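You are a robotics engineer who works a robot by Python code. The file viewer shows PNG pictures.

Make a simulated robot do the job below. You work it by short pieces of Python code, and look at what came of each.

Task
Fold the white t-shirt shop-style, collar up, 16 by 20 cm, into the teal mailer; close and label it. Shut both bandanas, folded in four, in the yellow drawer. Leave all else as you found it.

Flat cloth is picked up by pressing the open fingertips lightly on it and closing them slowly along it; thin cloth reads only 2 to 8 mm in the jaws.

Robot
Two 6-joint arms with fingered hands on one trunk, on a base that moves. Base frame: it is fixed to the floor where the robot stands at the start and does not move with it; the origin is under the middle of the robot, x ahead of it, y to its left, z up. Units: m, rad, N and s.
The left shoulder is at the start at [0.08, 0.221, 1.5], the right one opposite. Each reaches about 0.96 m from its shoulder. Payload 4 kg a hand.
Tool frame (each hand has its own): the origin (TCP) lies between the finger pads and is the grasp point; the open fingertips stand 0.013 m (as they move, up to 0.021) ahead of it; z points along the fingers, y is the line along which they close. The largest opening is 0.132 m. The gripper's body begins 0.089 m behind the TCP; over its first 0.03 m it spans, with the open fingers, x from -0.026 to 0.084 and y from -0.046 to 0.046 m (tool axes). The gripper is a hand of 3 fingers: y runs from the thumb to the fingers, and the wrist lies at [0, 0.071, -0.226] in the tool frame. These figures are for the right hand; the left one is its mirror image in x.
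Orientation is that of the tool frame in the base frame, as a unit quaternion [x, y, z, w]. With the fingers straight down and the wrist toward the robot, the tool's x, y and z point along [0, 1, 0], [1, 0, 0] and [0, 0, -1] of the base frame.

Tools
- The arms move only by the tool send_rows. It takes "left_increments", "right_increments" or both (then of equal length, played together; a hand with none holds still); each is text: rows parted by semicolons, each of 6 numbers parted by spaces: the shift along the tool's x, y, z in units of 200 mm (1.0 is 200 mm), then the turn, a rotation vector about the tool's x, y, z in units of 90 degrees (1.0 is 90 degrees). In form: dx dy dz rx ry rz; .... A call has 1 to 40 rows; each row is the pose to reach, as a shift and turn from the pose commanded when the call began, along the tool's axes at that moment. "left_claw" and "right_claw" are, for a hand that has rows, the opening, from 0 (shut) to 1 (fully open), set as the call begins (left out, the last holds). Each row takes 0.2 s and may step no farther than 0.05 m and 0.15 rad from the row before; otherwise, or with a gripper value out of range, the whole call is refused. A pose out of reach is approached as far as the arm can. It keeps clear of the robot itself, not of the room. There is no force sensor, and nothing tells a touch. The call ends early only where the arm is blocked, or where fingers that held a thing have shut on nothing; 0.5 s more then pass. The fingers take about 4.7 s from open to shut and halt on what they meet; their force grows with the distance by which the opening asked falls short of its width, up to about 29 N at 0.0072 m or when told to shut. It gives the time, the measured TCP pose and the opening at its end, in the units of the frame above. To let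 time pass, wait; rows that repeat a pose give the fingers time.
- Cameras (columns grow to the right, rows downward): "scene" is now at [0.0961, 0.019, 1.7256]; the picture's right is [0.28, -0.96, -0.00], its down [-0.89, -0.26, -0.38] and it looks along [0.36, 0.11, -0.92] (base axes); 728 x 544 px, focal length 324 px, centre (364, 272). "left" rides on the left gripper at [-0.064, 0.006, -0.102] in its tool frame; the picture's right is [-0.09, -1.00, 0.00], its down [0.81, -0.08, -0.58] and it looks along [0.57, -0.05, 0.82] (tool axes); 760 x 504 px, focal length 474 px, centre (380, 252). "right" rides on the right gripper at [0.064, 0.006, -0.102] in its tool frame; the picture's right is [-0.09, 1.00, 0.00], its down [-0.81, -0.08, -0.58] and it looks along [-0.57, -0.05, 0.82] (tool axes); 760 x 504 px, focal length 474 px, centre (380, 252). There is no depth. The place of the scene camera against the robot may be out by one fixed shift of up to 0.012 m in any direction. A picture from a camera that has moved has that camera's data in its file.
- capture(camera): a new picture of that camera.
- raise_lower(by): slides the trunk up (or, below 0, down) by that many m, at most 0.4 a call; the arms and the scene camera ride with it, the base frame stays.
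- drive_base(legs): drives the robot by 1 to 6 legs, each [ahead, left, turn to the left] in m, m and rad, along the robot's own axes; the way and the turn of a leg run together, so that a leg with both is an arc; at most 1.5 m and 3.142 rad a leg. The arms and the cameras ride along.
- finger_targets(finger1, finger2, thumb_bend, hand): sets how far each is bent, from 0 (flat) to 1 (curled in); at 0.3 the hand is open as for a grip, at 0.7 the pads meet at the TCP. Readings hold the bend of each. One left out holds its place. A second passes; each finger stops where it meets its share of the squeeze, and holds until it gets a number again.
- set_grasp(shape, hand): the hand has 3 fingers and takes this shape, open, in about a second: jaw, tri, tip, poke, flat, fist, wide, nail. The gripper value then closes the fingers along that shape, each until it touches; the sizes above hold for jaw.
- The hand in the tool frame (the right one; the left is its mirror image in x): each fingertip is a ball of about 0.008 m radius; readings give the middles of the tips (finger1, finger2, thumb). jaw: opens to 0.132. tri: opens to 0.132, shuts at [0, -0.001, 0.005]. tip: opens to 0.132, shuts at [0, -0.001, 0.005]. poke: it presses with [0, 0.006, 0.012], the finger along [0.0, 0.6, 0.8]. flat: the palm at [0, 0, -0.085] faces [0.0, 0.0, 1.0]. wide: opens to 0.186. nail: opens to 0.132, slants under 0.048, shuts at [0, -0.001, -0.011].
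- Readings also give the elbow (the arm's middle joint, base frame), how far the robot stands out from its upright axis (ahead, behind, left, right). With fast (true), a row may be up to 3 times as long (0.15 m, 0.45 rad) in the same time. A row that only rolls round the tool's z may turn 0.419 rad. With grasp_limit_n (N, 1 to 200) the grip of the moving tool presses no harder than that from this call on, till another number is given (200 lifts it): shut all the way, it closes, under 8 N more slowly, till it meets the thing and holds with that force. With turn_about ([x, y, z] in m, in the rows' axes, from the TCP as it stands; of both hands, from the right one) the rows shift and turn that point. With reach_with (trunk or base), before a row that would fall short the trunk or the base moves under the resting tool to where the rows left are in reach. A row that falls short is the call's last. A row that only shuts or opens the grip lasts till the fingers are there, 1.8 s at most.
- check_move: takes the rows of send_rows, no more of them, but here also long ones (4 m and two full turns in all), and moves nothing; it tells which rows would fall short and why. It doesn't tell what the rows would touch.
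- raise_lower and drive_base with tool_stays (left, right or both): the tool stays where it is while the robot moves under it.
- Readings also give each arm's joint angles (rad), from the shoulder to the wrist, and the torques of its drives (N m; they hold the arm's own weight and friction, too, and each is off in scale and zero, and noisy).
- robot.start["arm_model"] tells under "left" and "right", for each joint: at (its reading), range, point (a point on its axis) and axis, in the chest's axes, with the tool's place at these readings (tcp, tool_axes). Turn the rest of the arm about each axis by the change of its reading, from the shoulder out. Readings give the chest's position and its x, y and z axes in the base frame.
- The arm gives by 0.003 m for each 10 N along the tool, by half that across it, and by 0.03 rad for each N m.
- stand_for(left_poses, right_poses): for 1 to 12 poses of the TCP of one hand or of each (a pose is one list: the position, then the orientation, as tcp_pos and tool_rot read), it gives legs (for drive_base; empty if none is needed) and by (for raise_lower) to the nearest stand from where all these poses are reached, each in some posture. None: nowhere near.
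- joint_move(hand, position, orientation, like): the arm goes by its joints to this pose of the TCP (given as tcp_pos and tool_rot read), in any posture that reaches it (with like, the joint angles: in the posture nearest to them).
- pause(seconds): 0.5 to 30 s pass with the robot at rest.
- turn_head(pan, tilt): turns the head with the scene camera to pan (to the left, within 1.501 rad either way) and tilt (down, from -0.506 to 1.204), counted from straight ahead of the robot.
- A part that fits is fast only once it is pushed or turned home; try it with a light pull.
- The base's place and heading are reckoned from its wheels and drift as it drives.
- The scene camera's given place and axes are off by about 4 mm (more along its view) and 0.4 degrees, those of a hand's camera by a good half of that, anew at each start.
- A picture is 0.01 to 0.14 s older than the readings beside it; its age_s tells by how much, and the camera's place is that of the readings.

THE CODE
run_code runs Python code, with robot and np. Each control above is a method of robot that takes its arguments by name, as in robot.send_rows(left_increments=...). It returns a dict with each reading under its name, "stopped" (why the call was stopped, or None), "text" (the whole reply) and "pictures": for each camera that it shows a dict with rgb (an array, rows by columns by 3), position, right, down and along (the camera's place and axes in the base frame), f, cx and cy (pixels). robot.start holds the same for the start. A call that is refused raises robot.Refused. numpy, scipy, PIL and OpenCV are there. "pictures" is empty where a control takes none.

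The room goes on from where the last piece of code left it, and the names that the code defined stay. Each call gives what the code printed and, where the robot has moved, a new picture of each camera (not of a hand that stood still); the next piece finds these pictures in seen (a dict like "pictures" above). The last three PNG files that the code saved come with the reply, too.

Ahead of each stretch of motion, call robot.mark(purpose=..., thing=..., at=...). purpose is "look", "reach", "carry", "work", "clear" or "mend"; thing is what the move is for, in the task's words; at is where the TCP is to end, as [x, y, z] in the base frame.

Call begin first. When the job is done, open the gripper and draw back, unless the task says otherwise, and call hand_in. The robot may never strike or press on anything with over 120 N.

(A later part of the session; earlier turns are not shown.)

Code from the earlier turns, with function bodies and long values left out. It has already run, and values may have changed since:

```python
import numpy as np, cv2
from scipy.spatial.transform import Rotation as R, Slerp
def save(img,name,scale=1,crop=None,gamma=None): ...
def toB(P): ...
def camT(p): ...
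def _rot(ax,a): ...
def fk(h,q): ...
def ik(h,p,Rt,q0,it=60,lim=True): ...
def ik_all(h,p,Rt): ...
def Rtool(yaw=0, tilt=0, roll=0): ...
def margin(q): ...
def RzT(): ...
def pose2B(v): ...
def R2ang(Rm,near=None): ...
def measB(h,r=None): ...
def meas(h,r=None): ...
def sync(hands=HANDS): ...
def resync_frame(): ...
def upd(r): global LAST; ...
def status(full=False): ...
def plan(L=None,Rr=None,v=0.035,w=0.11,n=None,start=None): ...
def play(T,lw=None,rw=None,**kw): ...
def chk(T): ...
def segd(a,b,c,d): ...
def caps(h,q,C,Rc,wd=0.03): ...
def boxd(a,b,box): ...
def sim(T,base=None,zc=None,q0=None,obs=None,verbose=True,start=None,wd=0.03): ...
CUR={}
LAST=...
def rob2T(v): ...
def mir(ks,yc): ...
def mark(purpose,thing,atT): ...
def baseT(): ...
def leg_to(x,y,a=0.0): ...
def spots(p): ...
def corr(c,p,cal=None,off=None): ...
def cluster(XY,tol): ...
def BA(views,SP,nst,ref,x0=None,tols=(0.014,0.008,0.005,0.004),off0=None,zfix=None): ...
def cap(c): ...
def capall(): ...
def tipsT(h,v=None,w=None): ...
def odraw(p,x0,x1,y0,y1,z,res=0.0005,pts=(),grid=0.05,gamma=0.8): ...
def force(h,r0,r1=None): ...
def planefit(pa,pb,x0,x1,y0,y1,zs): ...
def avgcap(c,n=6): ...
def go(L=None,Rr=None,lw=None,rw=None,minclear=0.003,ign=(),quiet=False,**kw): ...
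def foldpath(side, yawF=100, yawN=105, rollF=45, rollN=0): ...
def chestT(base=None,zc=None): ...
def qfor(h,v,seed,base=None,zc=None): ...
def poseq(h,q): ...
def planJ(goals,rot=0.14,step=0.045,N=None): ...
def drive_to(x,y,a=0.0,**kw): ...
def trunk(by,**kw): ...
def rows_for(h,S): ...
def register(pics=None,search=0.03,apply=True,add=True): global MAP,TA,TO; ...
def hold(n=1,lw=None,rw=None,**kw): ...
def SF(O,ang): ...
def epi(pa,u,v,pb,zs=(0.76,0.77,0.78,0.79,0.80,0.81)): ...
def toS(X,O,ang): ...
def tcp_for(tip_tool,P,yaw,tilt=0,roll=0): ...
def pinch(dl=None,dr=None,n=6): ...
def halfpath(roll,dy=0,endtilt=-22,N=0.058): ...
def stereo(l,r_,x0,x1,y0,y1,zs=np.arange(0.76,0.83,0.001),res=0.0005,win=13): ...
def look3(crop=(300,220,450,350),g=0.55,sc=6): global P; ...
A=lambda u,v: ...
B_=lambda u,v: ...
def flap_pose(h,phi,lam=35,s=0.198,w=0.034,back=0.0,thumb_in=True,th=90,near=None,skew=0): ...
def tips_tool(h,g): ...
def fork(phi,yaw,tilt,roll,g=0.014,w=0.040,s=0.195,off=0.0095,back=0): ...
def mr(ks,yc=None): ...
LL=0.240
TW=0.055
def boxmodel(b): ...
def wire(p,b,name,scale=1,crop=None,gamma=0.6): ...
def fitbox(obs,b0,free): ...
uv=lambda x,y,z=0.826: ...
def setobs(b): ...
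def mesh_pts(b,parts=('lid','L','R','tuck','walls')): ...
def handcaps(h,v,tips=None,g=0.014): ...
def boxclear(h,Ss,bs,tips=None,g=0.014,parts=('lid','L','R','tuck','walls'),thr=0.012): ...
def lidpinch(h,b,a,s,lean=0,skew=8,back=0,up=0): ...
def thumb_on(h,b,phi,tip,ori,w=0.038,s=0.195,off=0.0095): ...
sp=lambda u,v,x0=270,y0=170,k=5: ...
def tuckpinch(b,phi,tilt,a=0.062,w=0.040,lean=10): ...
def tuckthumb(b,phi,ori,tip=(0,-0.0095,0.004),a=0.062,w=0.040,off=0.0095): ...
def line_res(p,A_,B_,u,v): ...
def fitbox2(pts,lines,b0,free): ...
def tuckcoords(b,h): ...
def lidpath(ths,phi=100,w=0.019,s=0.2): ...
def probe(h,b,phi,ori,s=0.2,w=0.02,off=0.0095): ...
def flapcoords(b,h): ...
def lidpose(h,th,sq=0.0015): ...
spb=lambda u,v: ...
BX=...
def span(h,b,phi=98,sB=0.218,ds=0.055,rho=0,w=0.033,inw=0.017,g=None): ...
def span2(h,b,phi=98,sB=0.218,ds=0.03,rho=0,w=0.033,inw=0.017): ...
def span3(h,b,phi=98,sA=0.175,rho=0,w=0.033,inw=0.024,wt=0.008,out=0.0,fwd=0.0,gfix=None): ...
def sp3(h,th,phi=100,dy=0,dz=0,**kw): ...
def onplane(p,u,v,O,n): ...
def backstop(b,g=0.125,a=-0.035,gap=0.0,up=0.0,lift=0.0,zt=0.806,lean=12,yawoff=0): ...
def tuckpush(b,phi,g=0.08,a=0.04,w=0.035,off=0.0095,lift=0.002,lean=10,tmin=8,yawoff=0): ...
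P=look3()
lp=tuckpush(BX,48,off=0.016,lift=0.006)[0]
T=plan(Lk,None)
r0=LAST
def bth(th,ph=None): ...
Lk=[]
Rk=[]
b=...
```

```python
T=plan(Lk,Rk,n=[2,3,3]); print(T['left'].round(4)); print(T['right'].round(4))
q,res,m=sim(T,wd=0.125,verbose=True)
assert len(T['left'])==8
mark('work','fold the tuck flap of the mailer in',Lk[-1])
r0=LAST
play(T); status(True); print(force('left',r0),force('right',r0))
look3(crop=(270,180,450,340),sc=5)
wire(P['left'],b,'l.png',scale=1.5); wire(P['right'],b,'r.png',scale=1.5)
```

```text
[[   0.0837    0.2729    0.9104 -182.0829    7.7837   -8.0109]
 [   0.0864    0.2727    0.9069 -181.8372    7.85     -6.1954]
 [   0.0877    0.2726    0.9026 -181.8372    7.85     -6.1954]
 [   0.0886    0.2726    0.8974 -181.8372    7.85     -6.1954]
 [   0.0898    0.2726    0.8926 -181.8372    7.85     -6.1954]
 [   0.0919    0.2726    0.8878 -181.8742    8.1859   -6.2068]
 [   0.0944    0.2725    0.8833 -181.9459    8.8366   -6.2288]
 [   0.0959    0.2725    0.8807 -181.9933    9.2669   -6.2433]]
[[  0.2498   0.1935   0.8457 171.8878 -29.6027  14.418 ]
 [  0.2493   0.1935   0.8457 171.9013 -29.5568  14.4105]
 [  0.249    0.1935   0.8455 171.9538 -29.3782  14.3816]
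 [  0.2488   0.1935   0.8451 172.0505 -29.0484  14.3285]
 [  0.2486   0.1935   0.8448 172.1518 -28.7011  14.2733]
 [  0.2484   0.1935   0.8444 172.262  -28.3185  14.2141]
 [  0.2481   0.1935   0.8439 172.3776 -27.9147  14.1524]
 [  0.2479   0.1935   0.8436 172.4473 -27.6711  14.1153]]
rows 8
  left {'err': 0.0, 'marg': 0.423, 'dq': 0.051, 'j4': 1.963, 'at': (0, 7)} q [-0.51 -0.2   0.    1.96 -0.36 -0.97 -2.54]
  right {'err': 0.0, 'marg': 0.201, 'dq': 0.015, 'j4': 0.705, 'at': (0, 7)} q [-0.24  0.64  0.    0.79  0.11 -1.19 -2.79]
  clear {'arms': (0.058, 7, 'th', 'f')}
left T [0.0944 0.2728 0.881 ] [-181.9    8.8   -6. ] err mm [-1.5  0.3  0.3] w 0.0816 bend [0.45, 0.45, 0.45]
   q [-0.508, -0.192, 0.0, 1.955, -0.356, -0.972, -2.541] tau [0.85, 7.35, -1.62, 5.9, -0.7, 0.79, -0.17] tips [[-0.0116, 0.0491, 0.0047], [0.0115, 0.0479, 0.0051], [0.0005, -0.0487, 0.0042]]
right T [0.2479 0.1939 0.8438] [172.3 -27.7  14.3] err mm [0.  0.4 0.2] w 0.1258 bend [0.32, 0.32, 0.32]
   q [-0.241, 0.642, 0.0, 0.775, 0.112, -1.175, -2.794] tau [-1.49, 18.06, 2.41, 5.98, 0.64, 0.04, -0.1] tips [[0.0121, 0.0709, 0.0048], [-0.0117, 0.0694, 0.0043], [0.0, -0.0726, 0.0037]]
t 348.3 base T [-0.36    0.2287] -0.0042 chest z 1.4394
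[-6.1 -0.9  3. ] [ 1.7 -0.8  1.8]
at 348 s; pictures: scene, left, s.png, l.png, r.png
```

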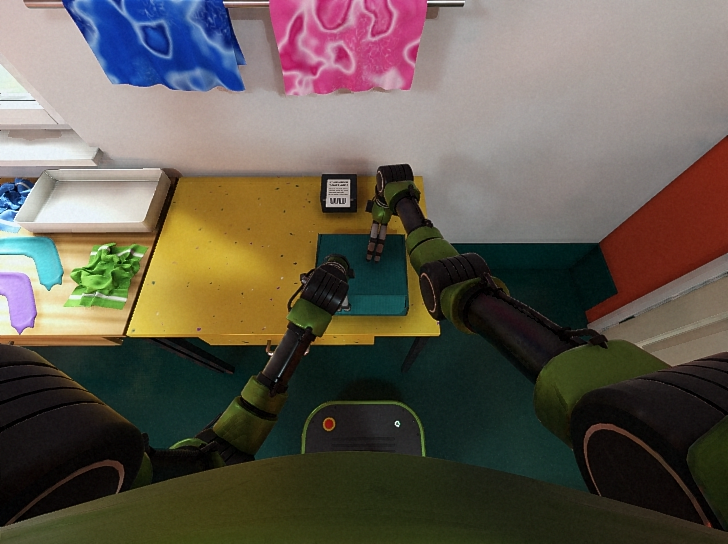

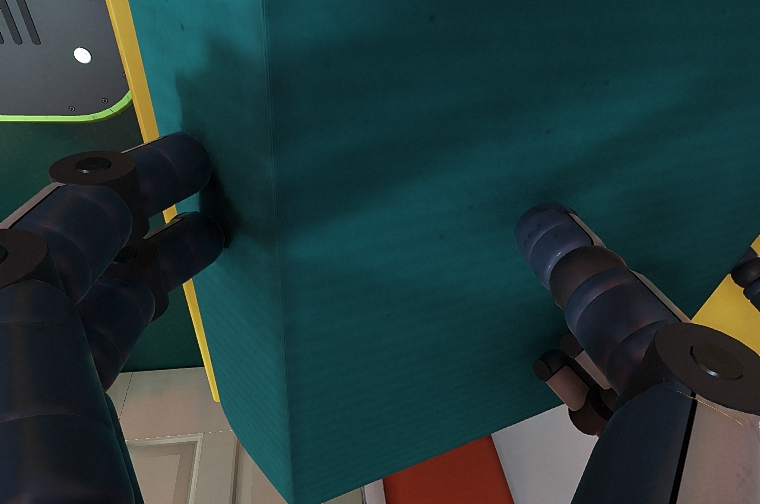

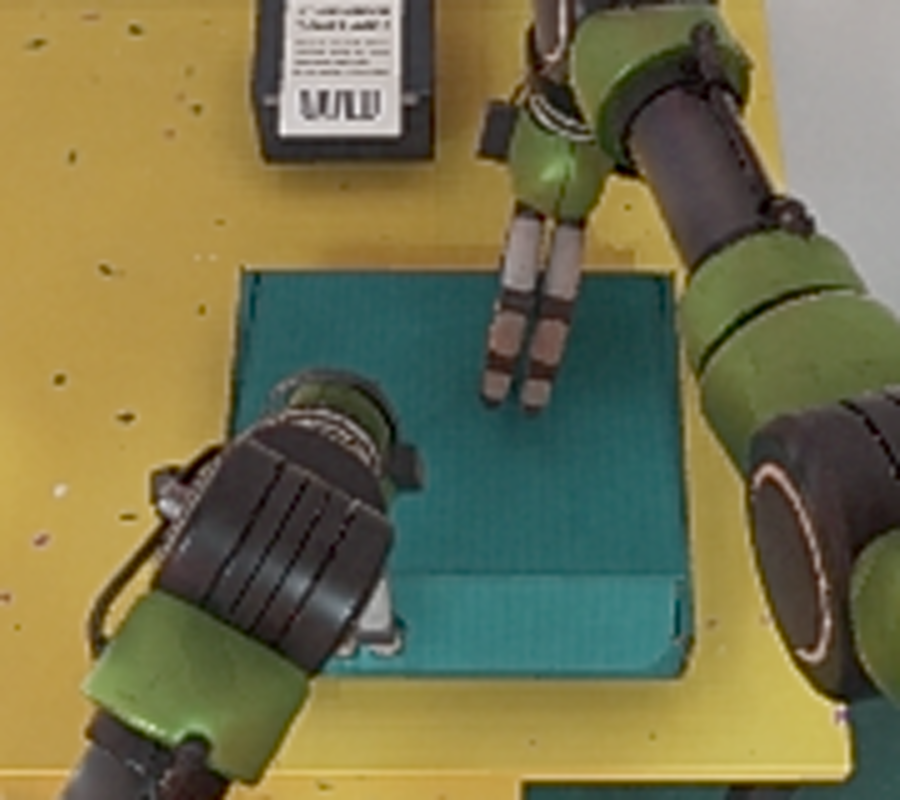

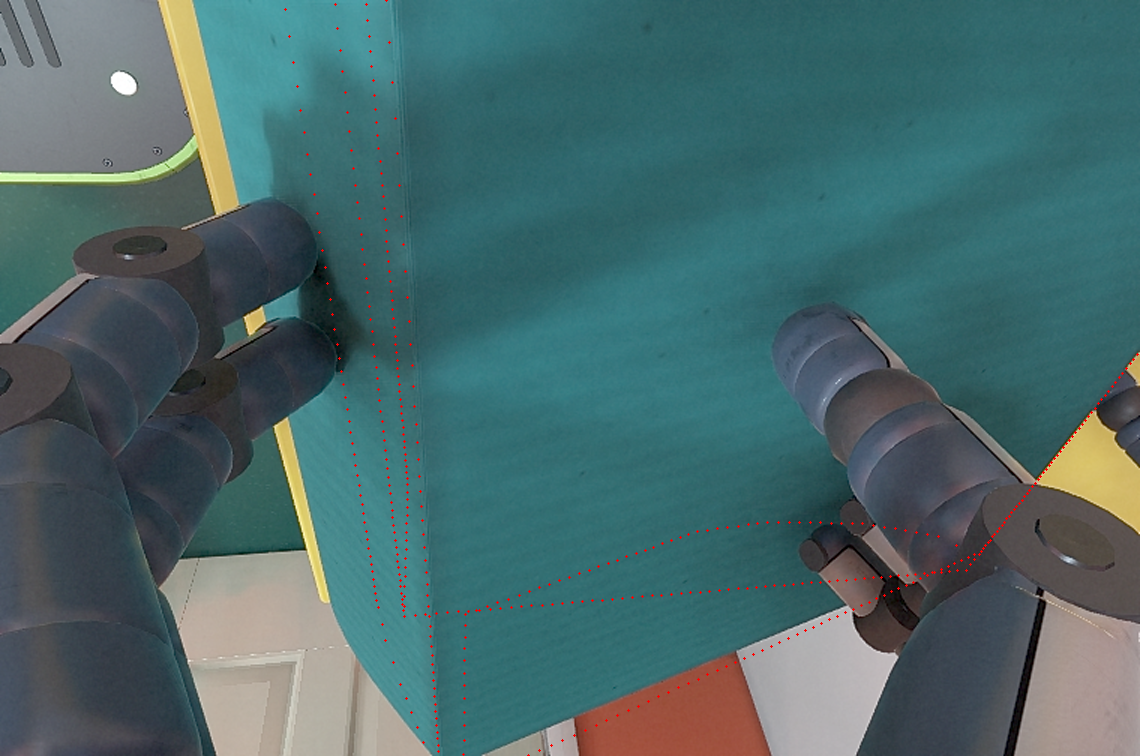

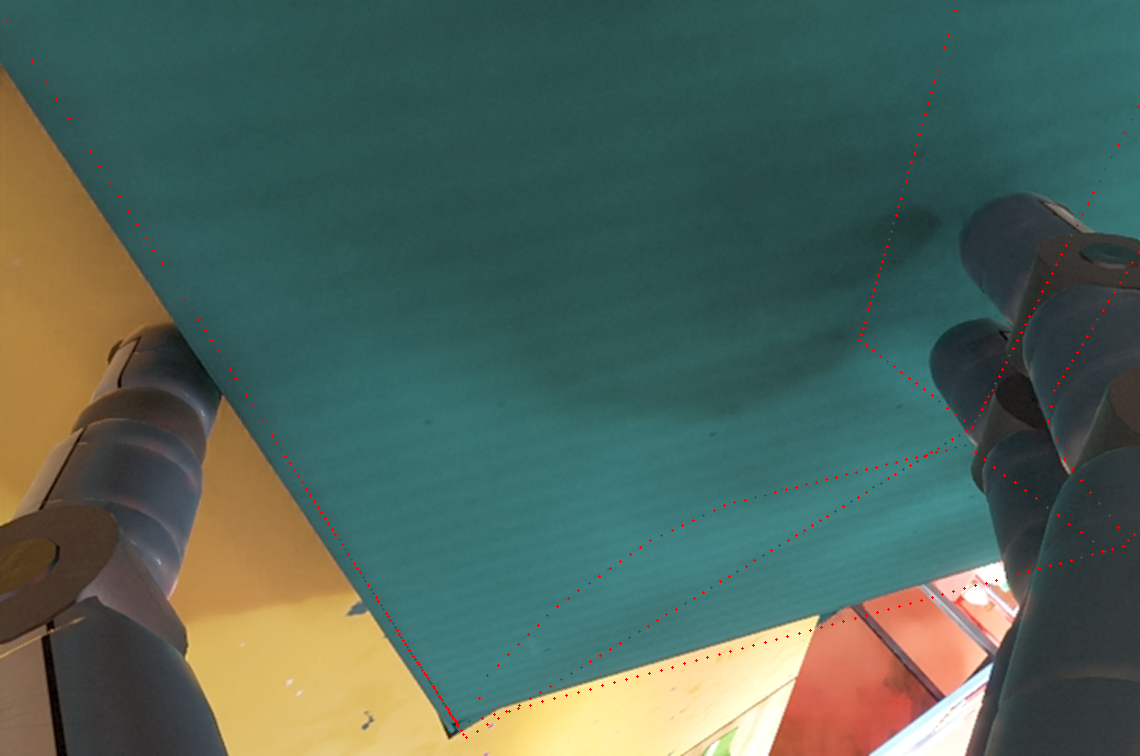

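```python
save(P['left']['rgb'],'l.png',scale=2,gamma=0.5); save(P['right']['rgb'],'r.png',scale=2,gamma=0.5)
```

```text
at 348 s; pictures: l.png, r.png
```

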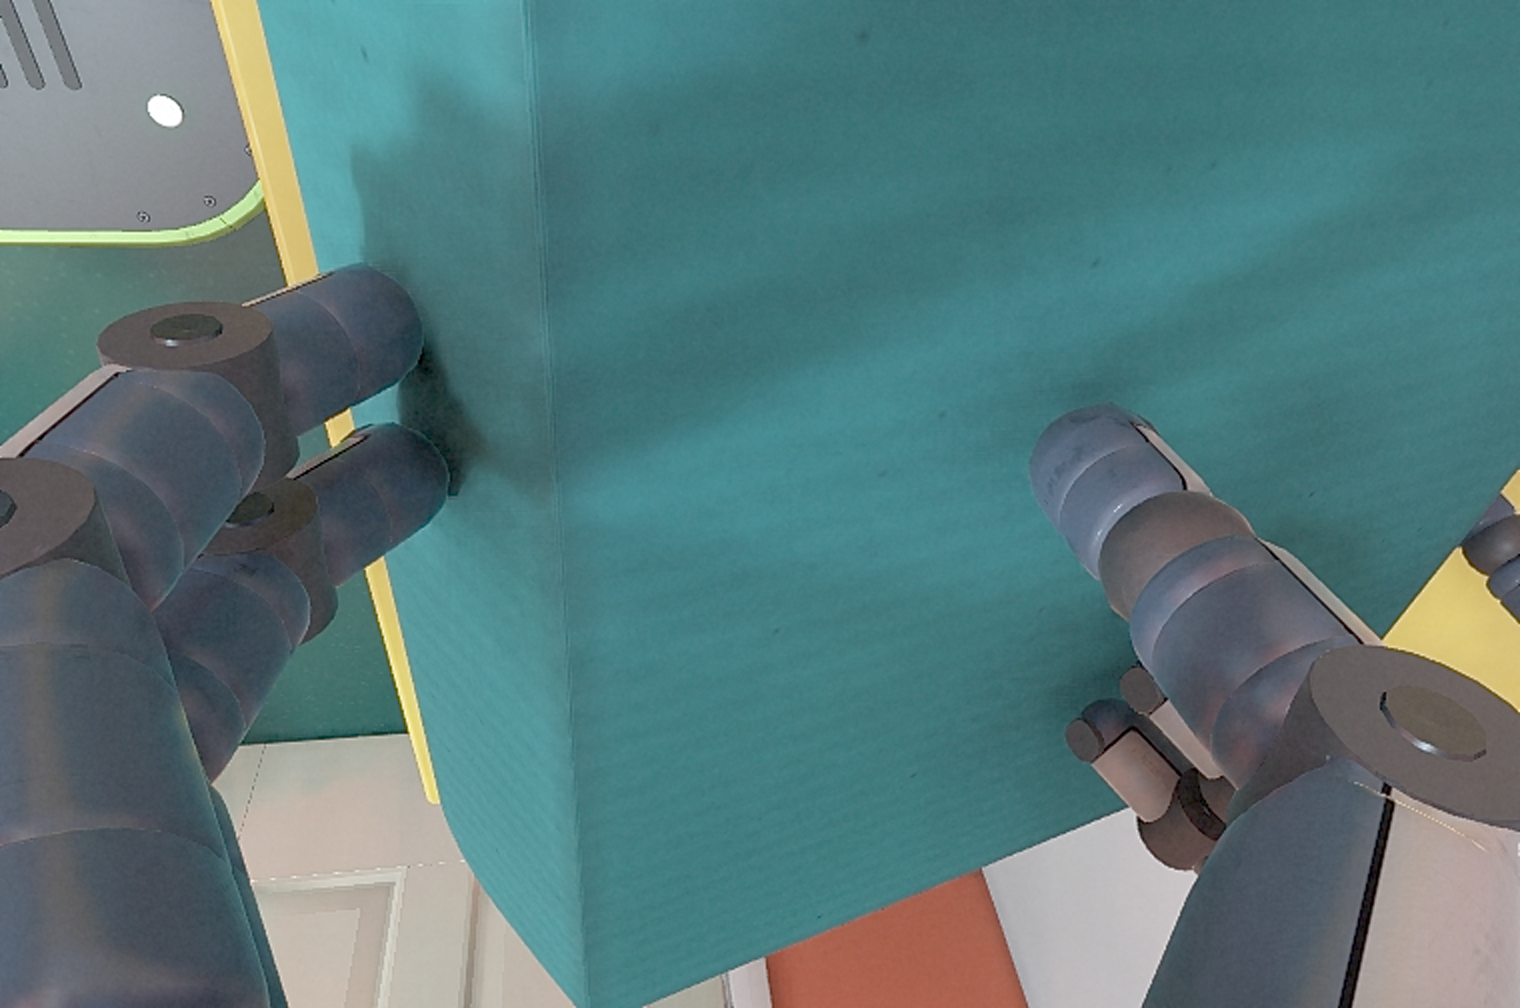

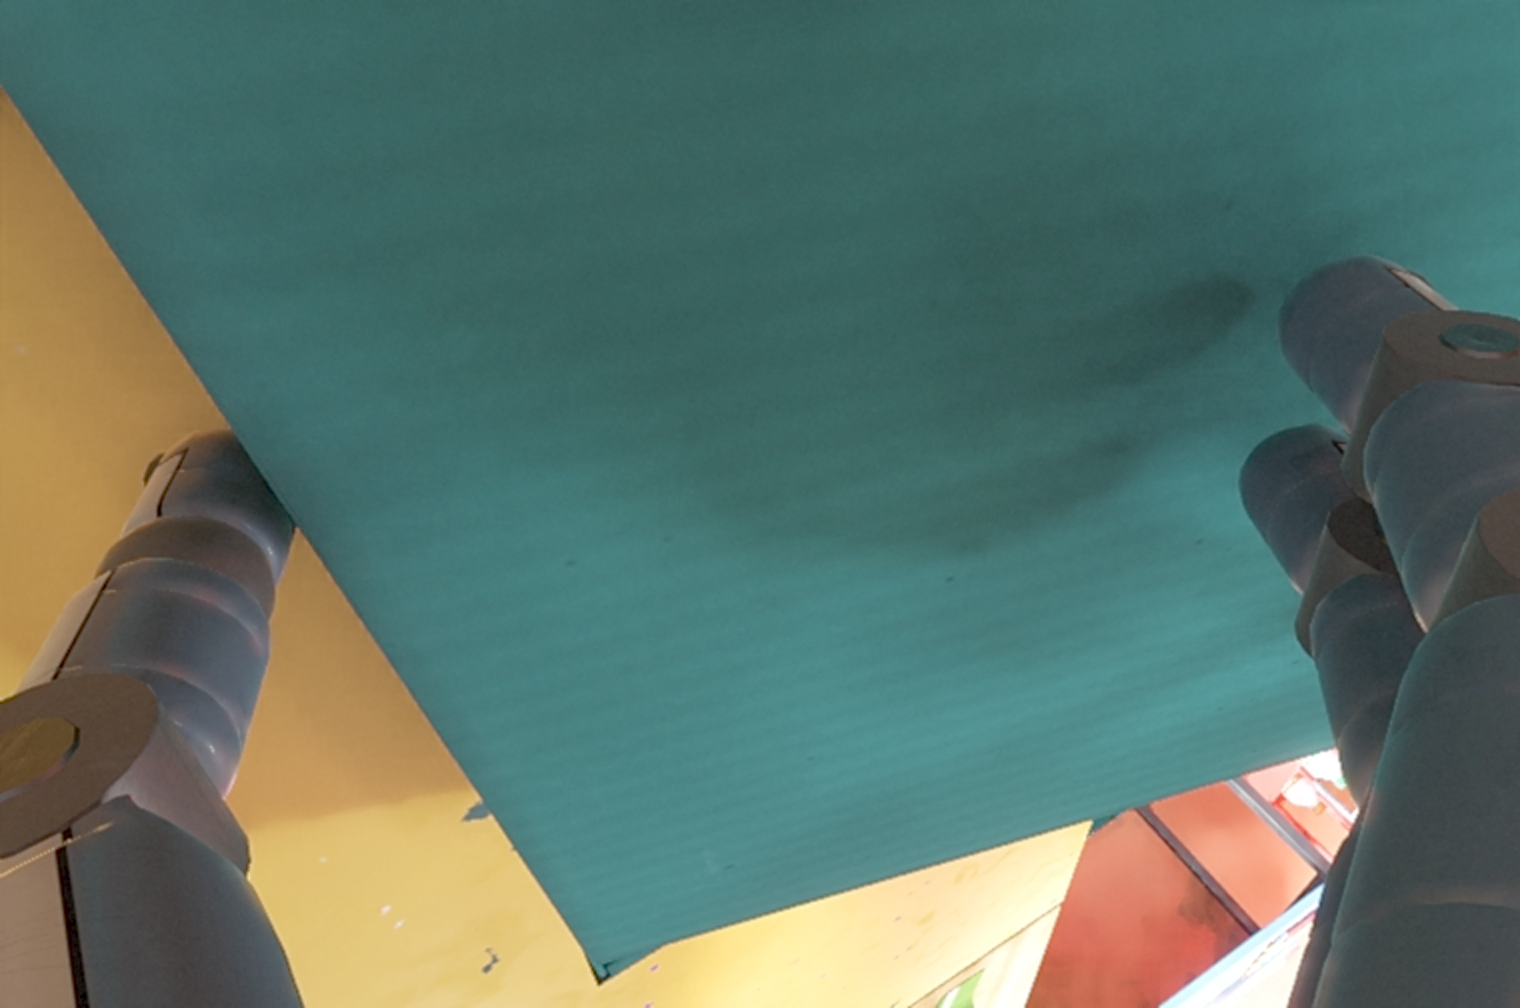

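```python
h2=lambda L:[((u+0.5)/2-0.5,(v+0.5)/2-0.5) for u,v in L]
pl,pr=P['left'],P['right']
lines=[(('topL','topR'),pl,h2([(528,10),(546,330),(564,600),(584,990)])),
 (('tuckL','tuckR'),pl,h2([(257,0),(316,270),(385,560),(440,800)])),
 (('CR','topR'),pl,h2([(650,1003),(980,868),(1120,809)])),
 (('CL','CR'),pl,h2([(1462,547),(1385,638)])),
 (('CL','CR'),pr,h2([(0,88),(230,425),(470,778)])),
 (('CL','topL'),pr,h2([(670,943),(1090,820),(1330,750)]))]
b1=fitbox2([],lines,bth(15,75),[0,1,2,3,6])
M=boxmodel(b1); print('tip',(M['H']+LL*M['e']+TW*M['dt']).round(4),'front wall',M['notch'].round(4))
print(tipsT('left').round(4),tipsT('right').round(4))
F=tipsT('left'); print('w',(F[:2]-M['H']-LL*M['e'])@M['dt'],'off',(F[:2]-M['H']-LL*M['e'])@M['nt'],'thumb above lid',(F[2]-M['H'])@M['o'])
F=tipsT('right'); print('R fingers above lid',(F[:2]-M['H'])@M['o'],'thumb behind',(F[2]-M['H'])@M['ex'])
wire(P['left'],b1,'l.png',scale=1.5); wire(P['scene'],b1,'s.png',scale=5,crop=(270,180,450,340))
```

```text
box [ 0.3013  0.2269 -1.1364 14.9159 91.     91.     66.9434] res mm [0.1, -0.0, 0.2, -0.3, 0.1, -0.3, 0.1, 0.1, 0.4, -0.3, -1.1, -0.4, -1.1, 0.8, 0.5, 0.1, 1.1, 0.2, -0.4]
tip [0.0356 0.2322 0.8444] front wall [0.0578 0.2317 0.826 ]
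[[0.0469 0.2847 0.8676]
 [0.0475 0.2616 0.8697]
 [0.1431 0.2711 0.8845]] [[0.1821 0.1843 0.8714]
 [0.1864 0.2073 0.8755]
 [0.3099 0.1936 0.8058]]
w [0.0304 0.0281] off [0.0061 0.0067] thumb above lid 0.015563690770917151
R fingers above lid [0.0134 0.0184] thumb behind 0.00929786376400615
at 348 s; pictures: l.png, s.png
```

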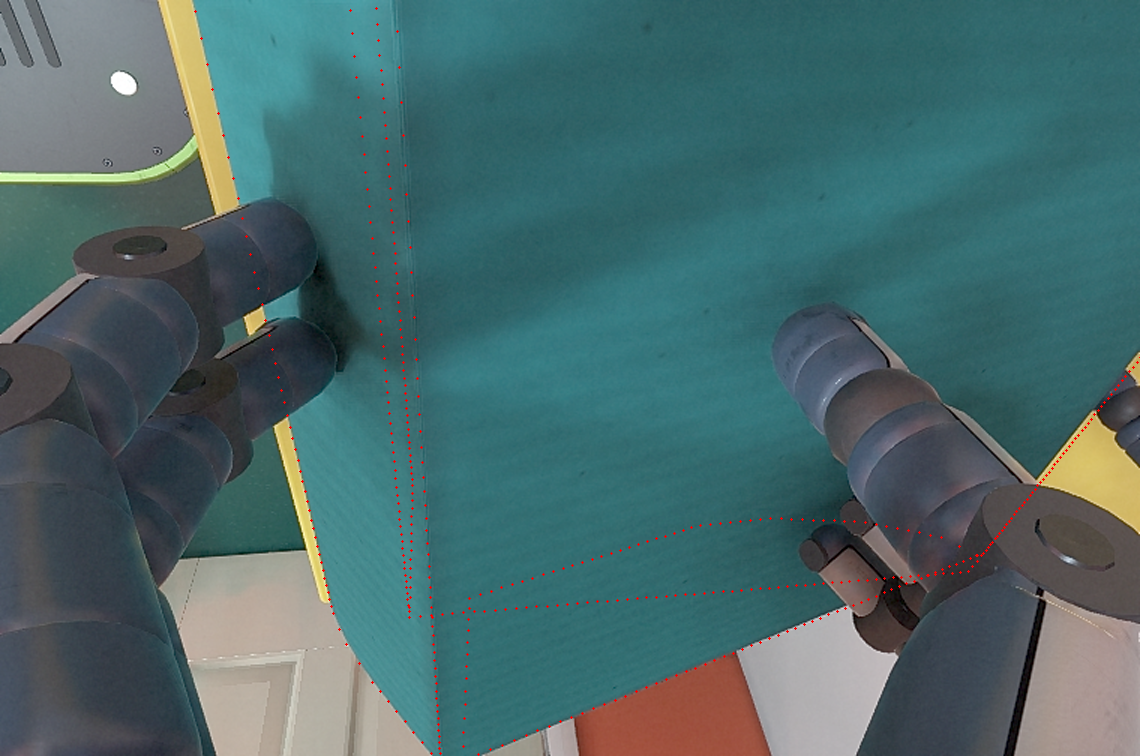

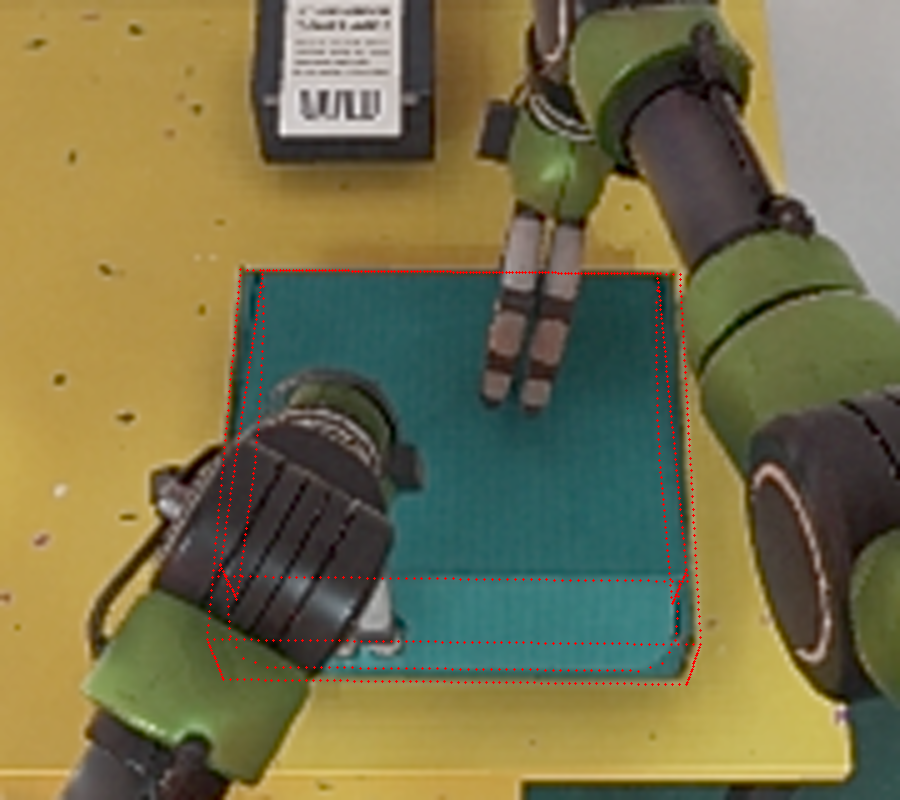

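```python
BX=b1.copy()
ttL=tips_tool('left',0.08)
def lfing(F,t,lean=6):
    Rm=R.from_euler('z',BX[2],degrees=True).as_matrix()@R.from_euler('y',-t,degrees=True).as_matrix()@R.from_euler('x',-lean,degrees=True).as_matrix()@Rtool(180,0,0)
    return np.r_[np.array(F)-Rm@ttL[:2].mean(0),R2ang(Rm,[-180,0,0])]
cl=CUR['left']; F0=cl[:3]+Rtool(*cl[3:])@ttL[:2].mean(0); print(F0, lfing(F0,9.2)-cl)
Lk=[lfing(F0+[0.008,0,-0.0015],15),lfing(F0+[0.0175,0,-0.0035],23)]
T=plan(Lk,None,n=[3,3]); q,res,m=sim(T,wd=0.125,verbose=True); print(chk(T))
T2=plan(Lk+[lfing(F0+[0.015,0,-0.028],23)],None,n=[3,3,4]); sim(T2,wd=0.125,verbose=True); print(chk(T2))
```

```text
[0.0493 0.2728 0.8679] [ 0.     -0.0001 -0.0002 -0.1208 -0.2399 -0.015 ]
rows 6
  left {'err': 0.0, 'marg': 0.48, 'dq': 0.074, 'j4': 1.963, 'at': (0, 7)} q [-0.56 -0.28  0.    1.96 -0.63 -0.73 -2.32]
  clear {'arms': (0.059, 0, 'th', 'f')}
every row is in reach
left fingertips at the last pose, as now bent (base frame): [[0.359, 0.154, 0.863], [0.361, 0.131, 0.866], [0.449, 0.153, 0.904]]
None
rows 10
  left {'err': 0.0, 'marg': 0.48, 'dq': 0.079, 'j4': 1.894, 'at': (0, 7)} q [-0.57 -0.28  0.    1.89 -0.69 -0.68 -2.24]
  clear {'arms': (0.057, 9, 'th', 'f')}
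every row is in reach
left fingertips at the last pose, as now bent (base frame): [[0.356, 0.154, 0.839], [0.359, 0.13, 0.841], [0.446, 0.153, 0.879]]
None
at 348 s; pictures: scene
```

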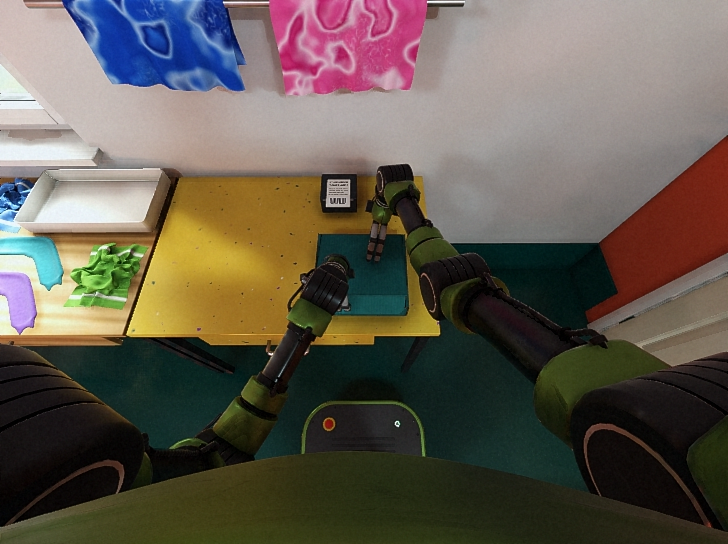

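```python
mark('work','fold the tuck flap of the mailer in',Lk[-1])
play(T); status(True); print(force('left',r0),force('right',r0))
look3(crop=(270,180,450,340),sc=5)
b=bth(15.5,101)
wire(P['left'],b,'l.png',scale=2,gamma=0.5); wire(P['right'],b,'r.png',scale=2,gamma=0.5)
```

```text
left T [0.1064 0.2734 0.8877] [-183.4   22.2   -6.6] err mm [-2.6  0.9 -0. ] w 0.0816 bend [0.45, 0.46, 0.45]
   q [-0.565, -0.276, 0.0, 1.96, -0.63, -0.737, -2.318] tau [-0.44, 8.11, -1.87, 8.58, -0.92, 1.47, 0.01] tips [[-0.0116, 0.0491, 0.0047], [0.0115, 0.0479, 0.0051], [0.0005, -0.0487, 0.0042]]
right T [0.2497 0.1934 0.8441] [172.1 -27.4  14.2] err mm [ 1.7 -0.2  0.5] w 0.1248 bend [0.32, 0.32, 0.32]
   q [-0.239, 0.642, 0.0, 0.778, 0.108, -1.173, -2.793] tau [-2.72, 17.64, 2.52, 4.51, 1.42, -1.18, -0.07] tips [[0.0121, 0.0709, 0.0048], [-0.0117, 0.0694, 0.0043], [0.0005, -0.0733, 0.0029]]
t 350.2 base T [-0.36    0.2287] -0.0042 chest z 1.4394
[-1.7 -0.1 -4.1] [ 6.9 -1.5 -1.6]
at 350 s; pictures: scene, left, s.png, l.png, r.png
```

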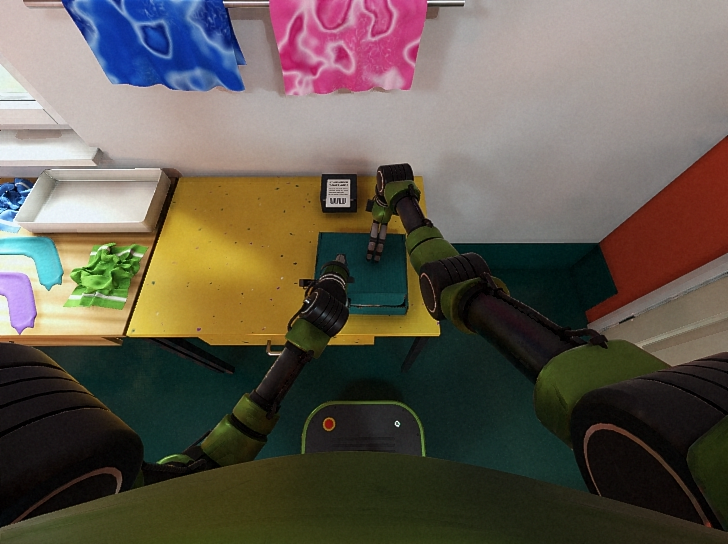

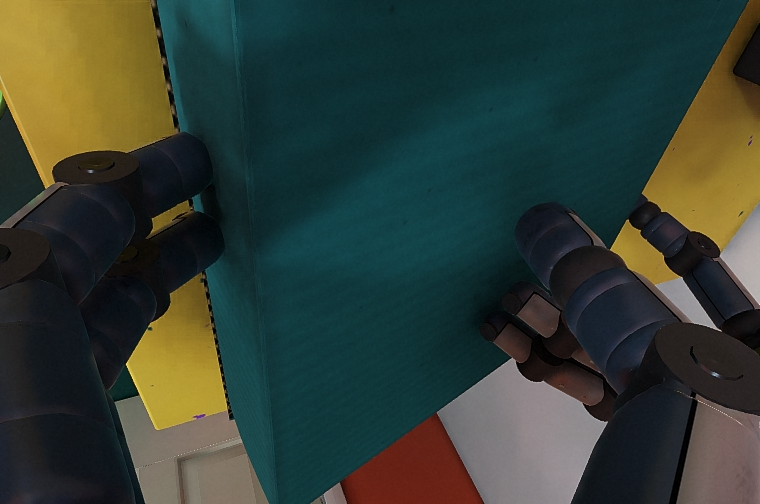

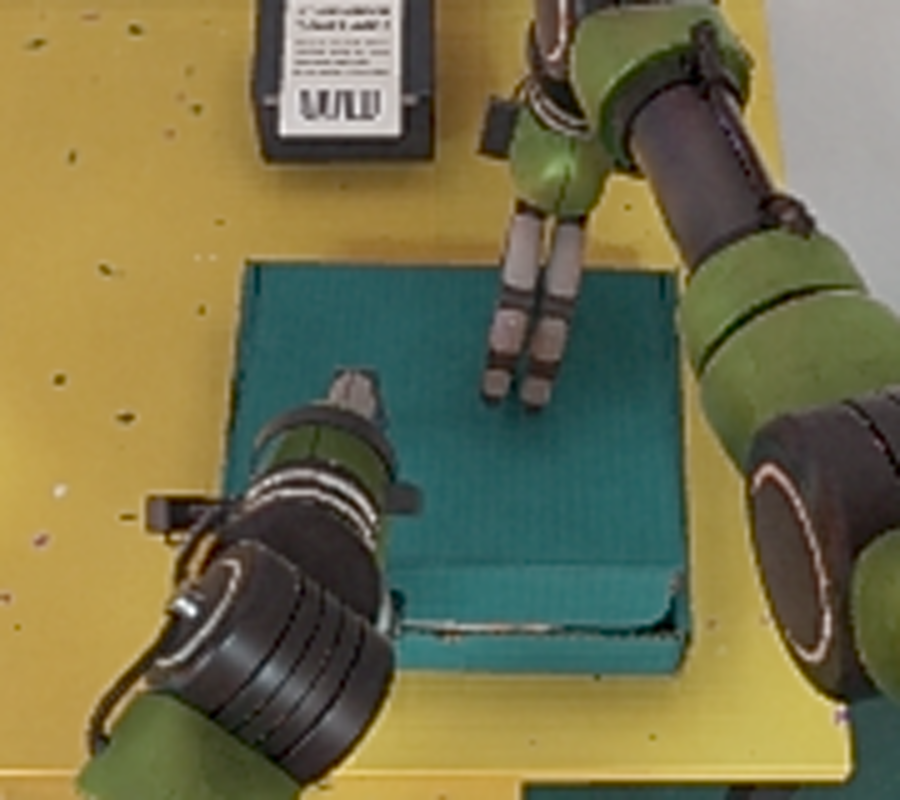

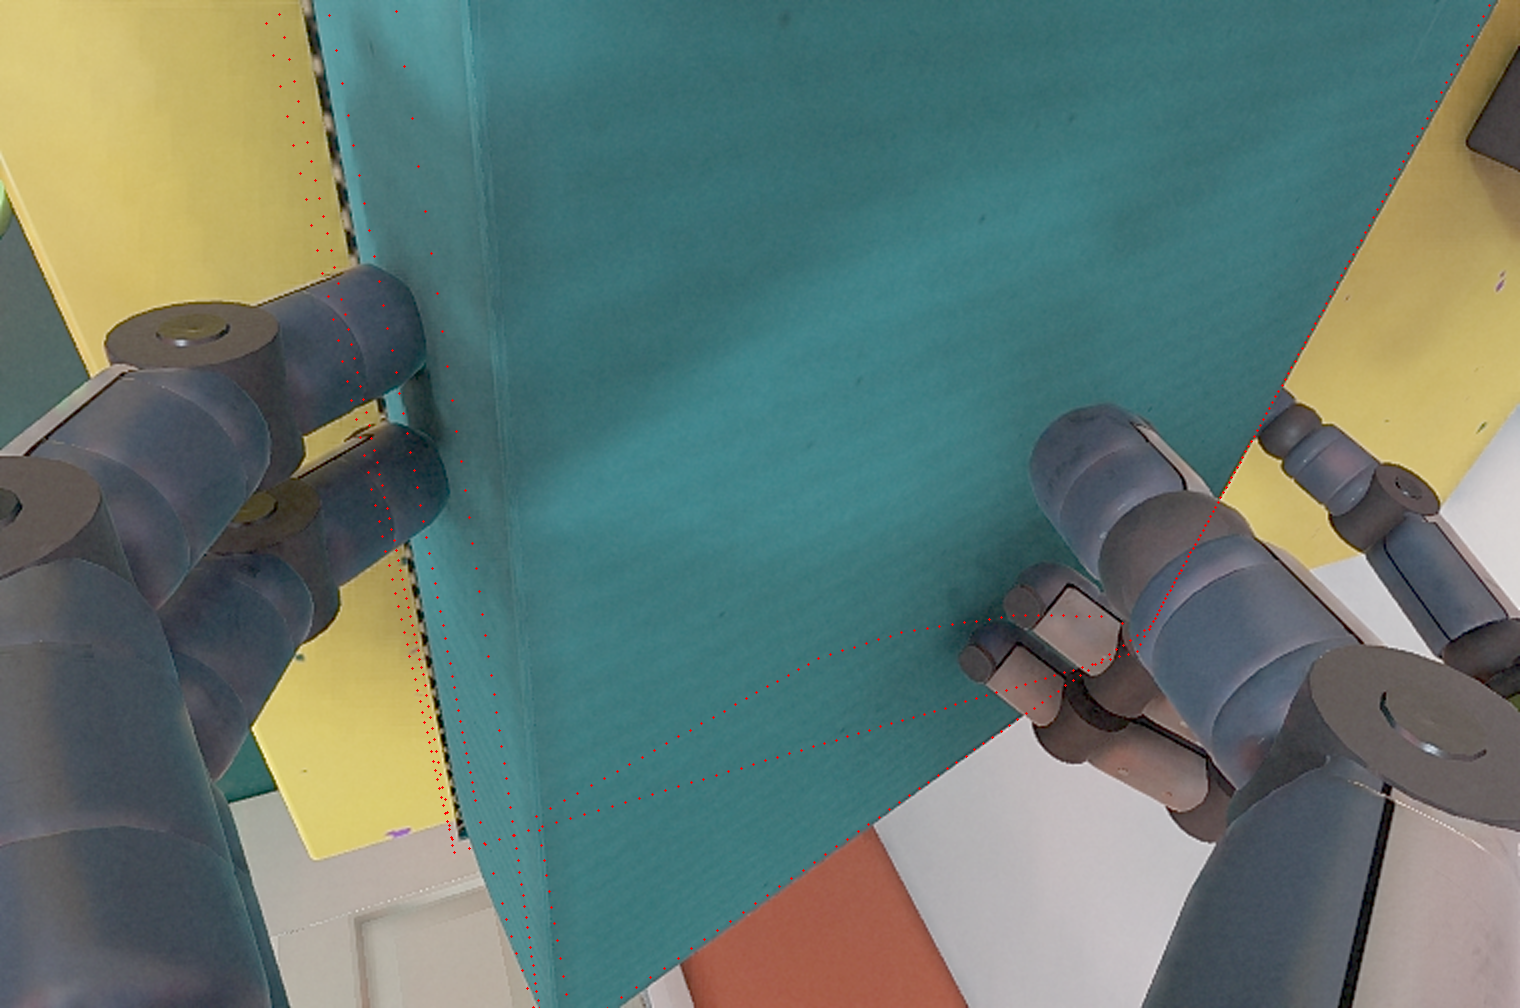

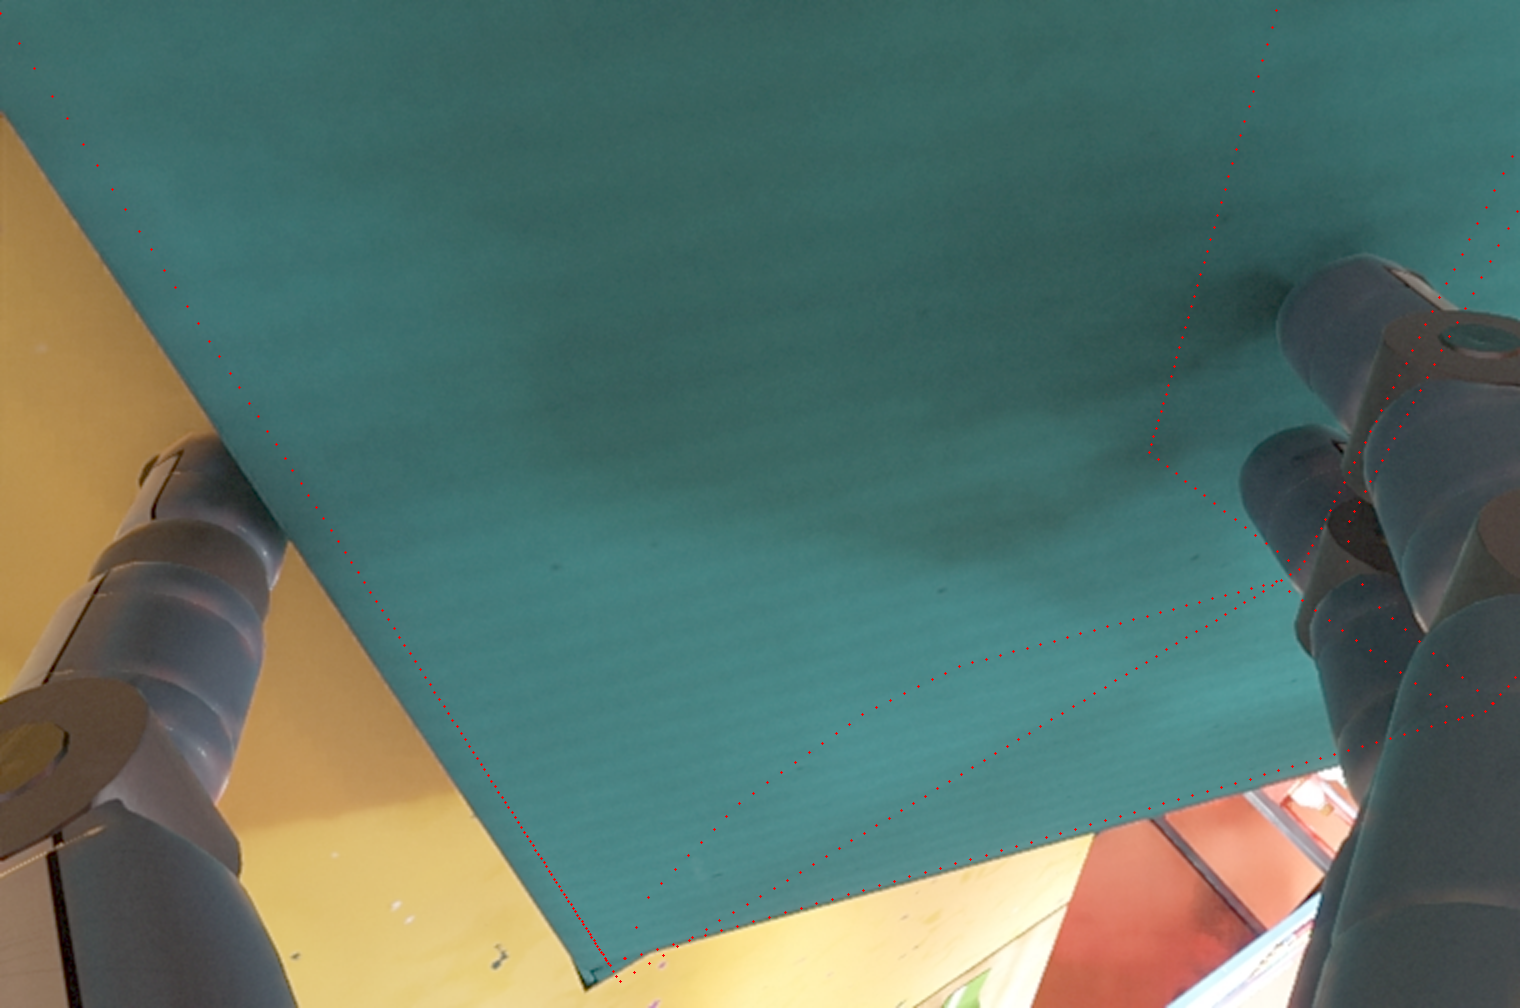

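```python
pl,pr=avgcap('left',3),P['right']
lines=[(('topL','topR'),pl,h2([(470,10),(500,340),(524,640),(550,940)])),
 (('tuckL','tuckR'),pl,h2([(316,0),(360,255),(413,545),(468,825)])),
 (('frontL','frontR'),pl,h2([(302,0),(346,255),(403,545),(458,835)])),
 (('CR','topR'),pl,h2([(610,1003),(870,823),(1025,718)])),
 (('CL','CR'),pl,h2([(1498,0),(1283,388),(1222,498)])),
 (('CL','CR'),pr,h2([(0,112),(220,435),(470,812)])),
 (('CL','topL'),pr,h2([(660,950),(1090,833),(1330,767)]))]
b2=fitbox2([],lines,bth(16,95),[0,1,2,3,6])
M=boxmodel(b2); print('tip',M['tuckL'].round(4),M['tuckR'].round(4),'front wall',M['frontL'].round(4),M['frontR'].round(4))
print('tip inside outer face by',(M['tuckL']-M['notch'])@M['ex'])
F=tipsT('left'); print('w',(F[:2]-M['H']-LL*M['e'])@M['dt'],'off',(F[:2]-M['H']-LL*M['e'])@M['nt'],'thumb above lid',(F[2]-M['H'])@M['o'])
F=tipsT('right'); print('R fingers above lid',(F[:2]-M['H'])@M['o'],'thumb behind',(F[2]-M['H'])@M['ex'])
save(pl['rgb'],'l.png',scale=5,crop=(120,0,300,200),gamma=0.45); save(pl['rgb'],'l2.png',scale=5,crop=(160,260,340,460),gamma=0.45); print(pl['position'])
```

```text
box [ 0.3054  0.2265 -1.7984 15.5946 91.     91.     94.4026] res mm [0.3, 0.5, 0.3, 0.4, -0.0, -0.3, -0.3, 0.6, -0.0, -0.6, -0.4, -0.6, -0.8, -0.4, 0.4, -1.5, -1.3, -1.3, 0.9, 0.7, 1.2, 1.0, 0.1, -0.4]
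tip [0.0668 0.3331 0.8366] [0.0606 0.1352 0.8366] front wall [0.0663 0.3701 0.826 ] [0.0577 0.0982 0.826 ]
tip inside outer face by 0.001659516604433935
w [0.0289 0.0266] off [0.007  0.0067] thumb above lid 0.03235784159358743
R fingers above lid [0.0115 0.0164] thumb behind 0.008437063339091435
[0.0665 0.3511 0.9761]
at 350 s; pictures: l.png, l2.png
```

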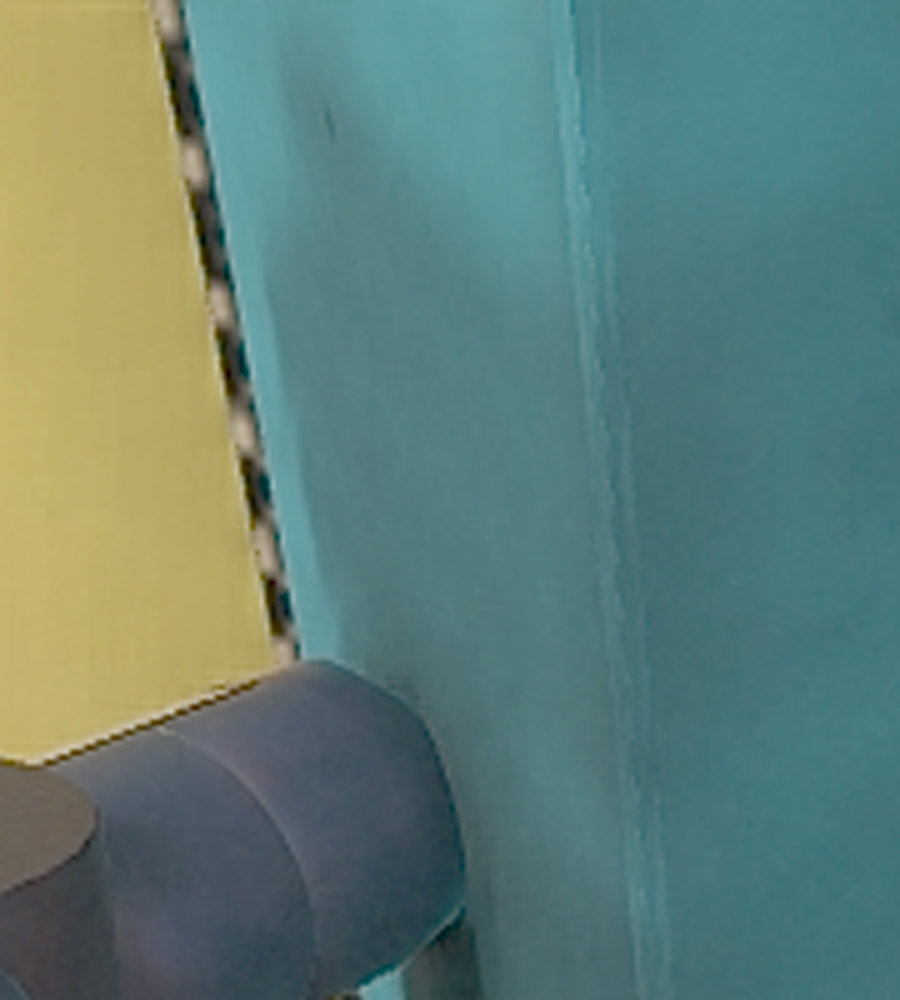

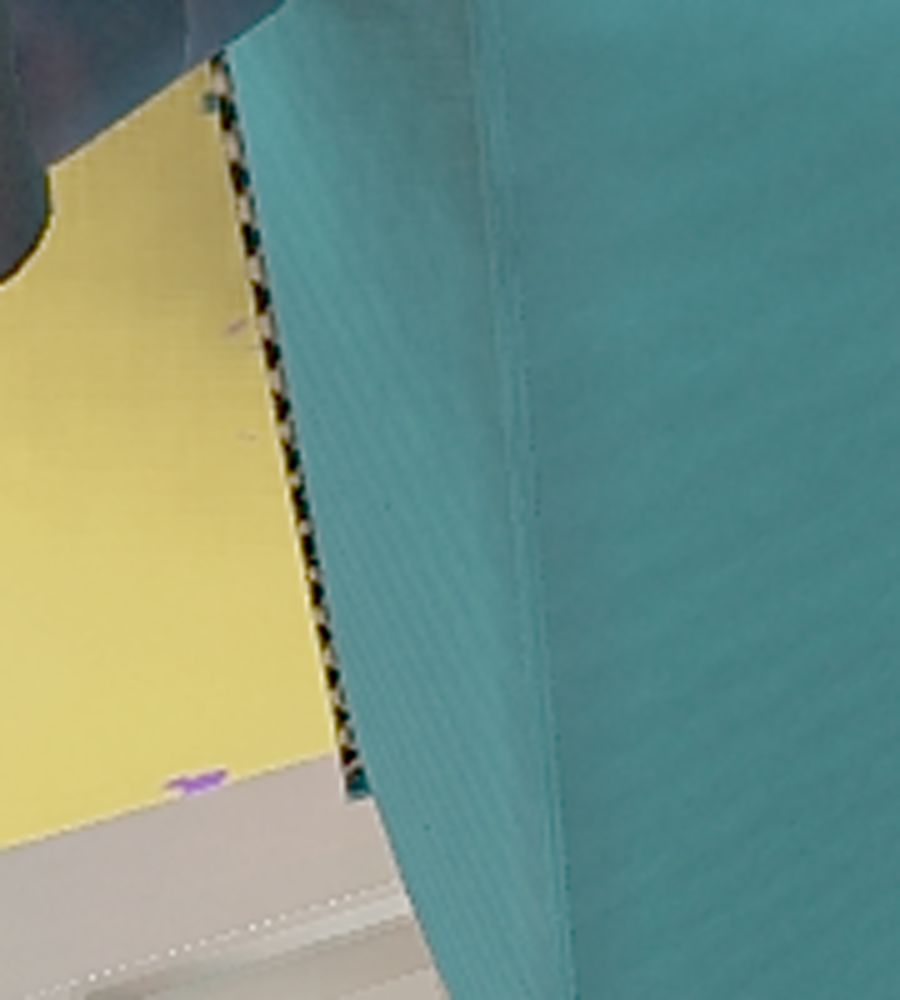

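```python
ttR=tips_tool('right',0.125)
cr=CUR['right'].copy(); Th0=cr[:3]+Rtool(*cr[3:])@ttR[2]; RR0=Rtool(*cr[3:])
def rback(dth):
    Rm=R.from_rotvec(-np.radians(dth)*boxmodel(b2)['ey']).as_matrix()@RR0
    return np.r_[Th0-Rm@ttR[2],R2ang(Rm,[180,0,0])]
for d in (0,2,5,8):
    p=rback(d); Fp=p[:3]+ttR[:2]@Rtool(*p[3:]).T; print(d,p.round(4),np.degrees(np.arcsin(((Fp-M['H'])@[0,0,1]-0.009)/np.linalg.norm((Fp-M['H'])[:,[0,2]],axis=1))).round(1))
cl=CUR['left']; F1=cl[:3]+Rtool(*cl[3:])@ttL[:2].mean(0); print(F1)
Lk=[lfing(F1+[0.0025,0,-0.002],23),lfing(F1+[0.0035,0,-0.008],23)]
T=plan(Lk,[rback(0.5),rback(2.3)],n=[1,2]); q,res,m=sim(T,wd=0.125,verbose=True)
assert rback(2)[4]>cr[4]
mark('work','tuck the flap of the mailer in',Lk[-1])
play(T); status(True)
look3(crop=(270,180,450,340),sc=5)
save(P['left']['rgb'],'l.png',scale=2,gamma=0.5)
```

```text
0 [  0.2479   0.1935   0.8436 172.4473 -27.6711  14.1153] [15.9 18.1]
2 [  0.2467   0.1936   0.8415 172.9872 -25.7311  13.8099] [13.8 16. ]
5 [  0.2449   0.1936   0.8382 173.7608 -22.8167  13.3976] [10.7 12.8]
8 [  0.2433   0.1937   0.8348 174.4968 -19.8976  13.0353] [7.6 9.7]
[0.0668 0.2728 0.8644]
rows 3
  left {'err': 0.0, 'marg': 0.613, 'dq': 0.011, 'j4': 1.933, 'at': (0, 4)} q [-0.56 -0.27  0.    1.93 -0.64 -0.71 -2.3 ]
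  right {'err': 0.0, 'marg': 0.209, 'dq': 0.033, 'j4': 0.805, 'at': (0, 7)} q [-0.25  0.59  0.    0.86  0.1  -1.18 -2.79]
  clear {'arms': (0.061, 2, 'th', 'f')}
left T [0.1098 0.2736 0.8799] [-183.4   22.1   -6.6] err mm [-2.8  1.1  0.2] w 0.0806 bend [0.46, 0.46, 0.45]
   q [-0.557, -0.267, 0.0, 1.93, -0.634, -0.717, -2.311] tau [0.07, 9.08, -1.29, 8.35, -0.88, 1.33, -0.14] tips [[-0.0126, 0.0485, 0.0051], [0.0115, 0.0479, 0.0051], [0.0005, -0.0487, 0.0042]]
right T [0.2487 0.1926 0.8417] [172.8 -24.9  13.7] err mm [ 2.2 -1.   0.5] w 0.1248 bend [0.32, 0.32, 0.32]
   q [-0.246, 0.595, 0.0, 0.859, 0.091, -1.164, -2.786] tau [-3.52, 16.32, 2.5, 5.31, 1.79, -1.44, 0.02] tips [[0.0121, 0.0709, 0.0048], [-0.0117, 0.0694, 0.0043], [0.0004, -0.0704, 0.0037]]
t 352.0 base T [-0.36    0.2286] -0.0042 chest z 1.4394
at 352 s; pictures: scene, left, s.png, l.png
```

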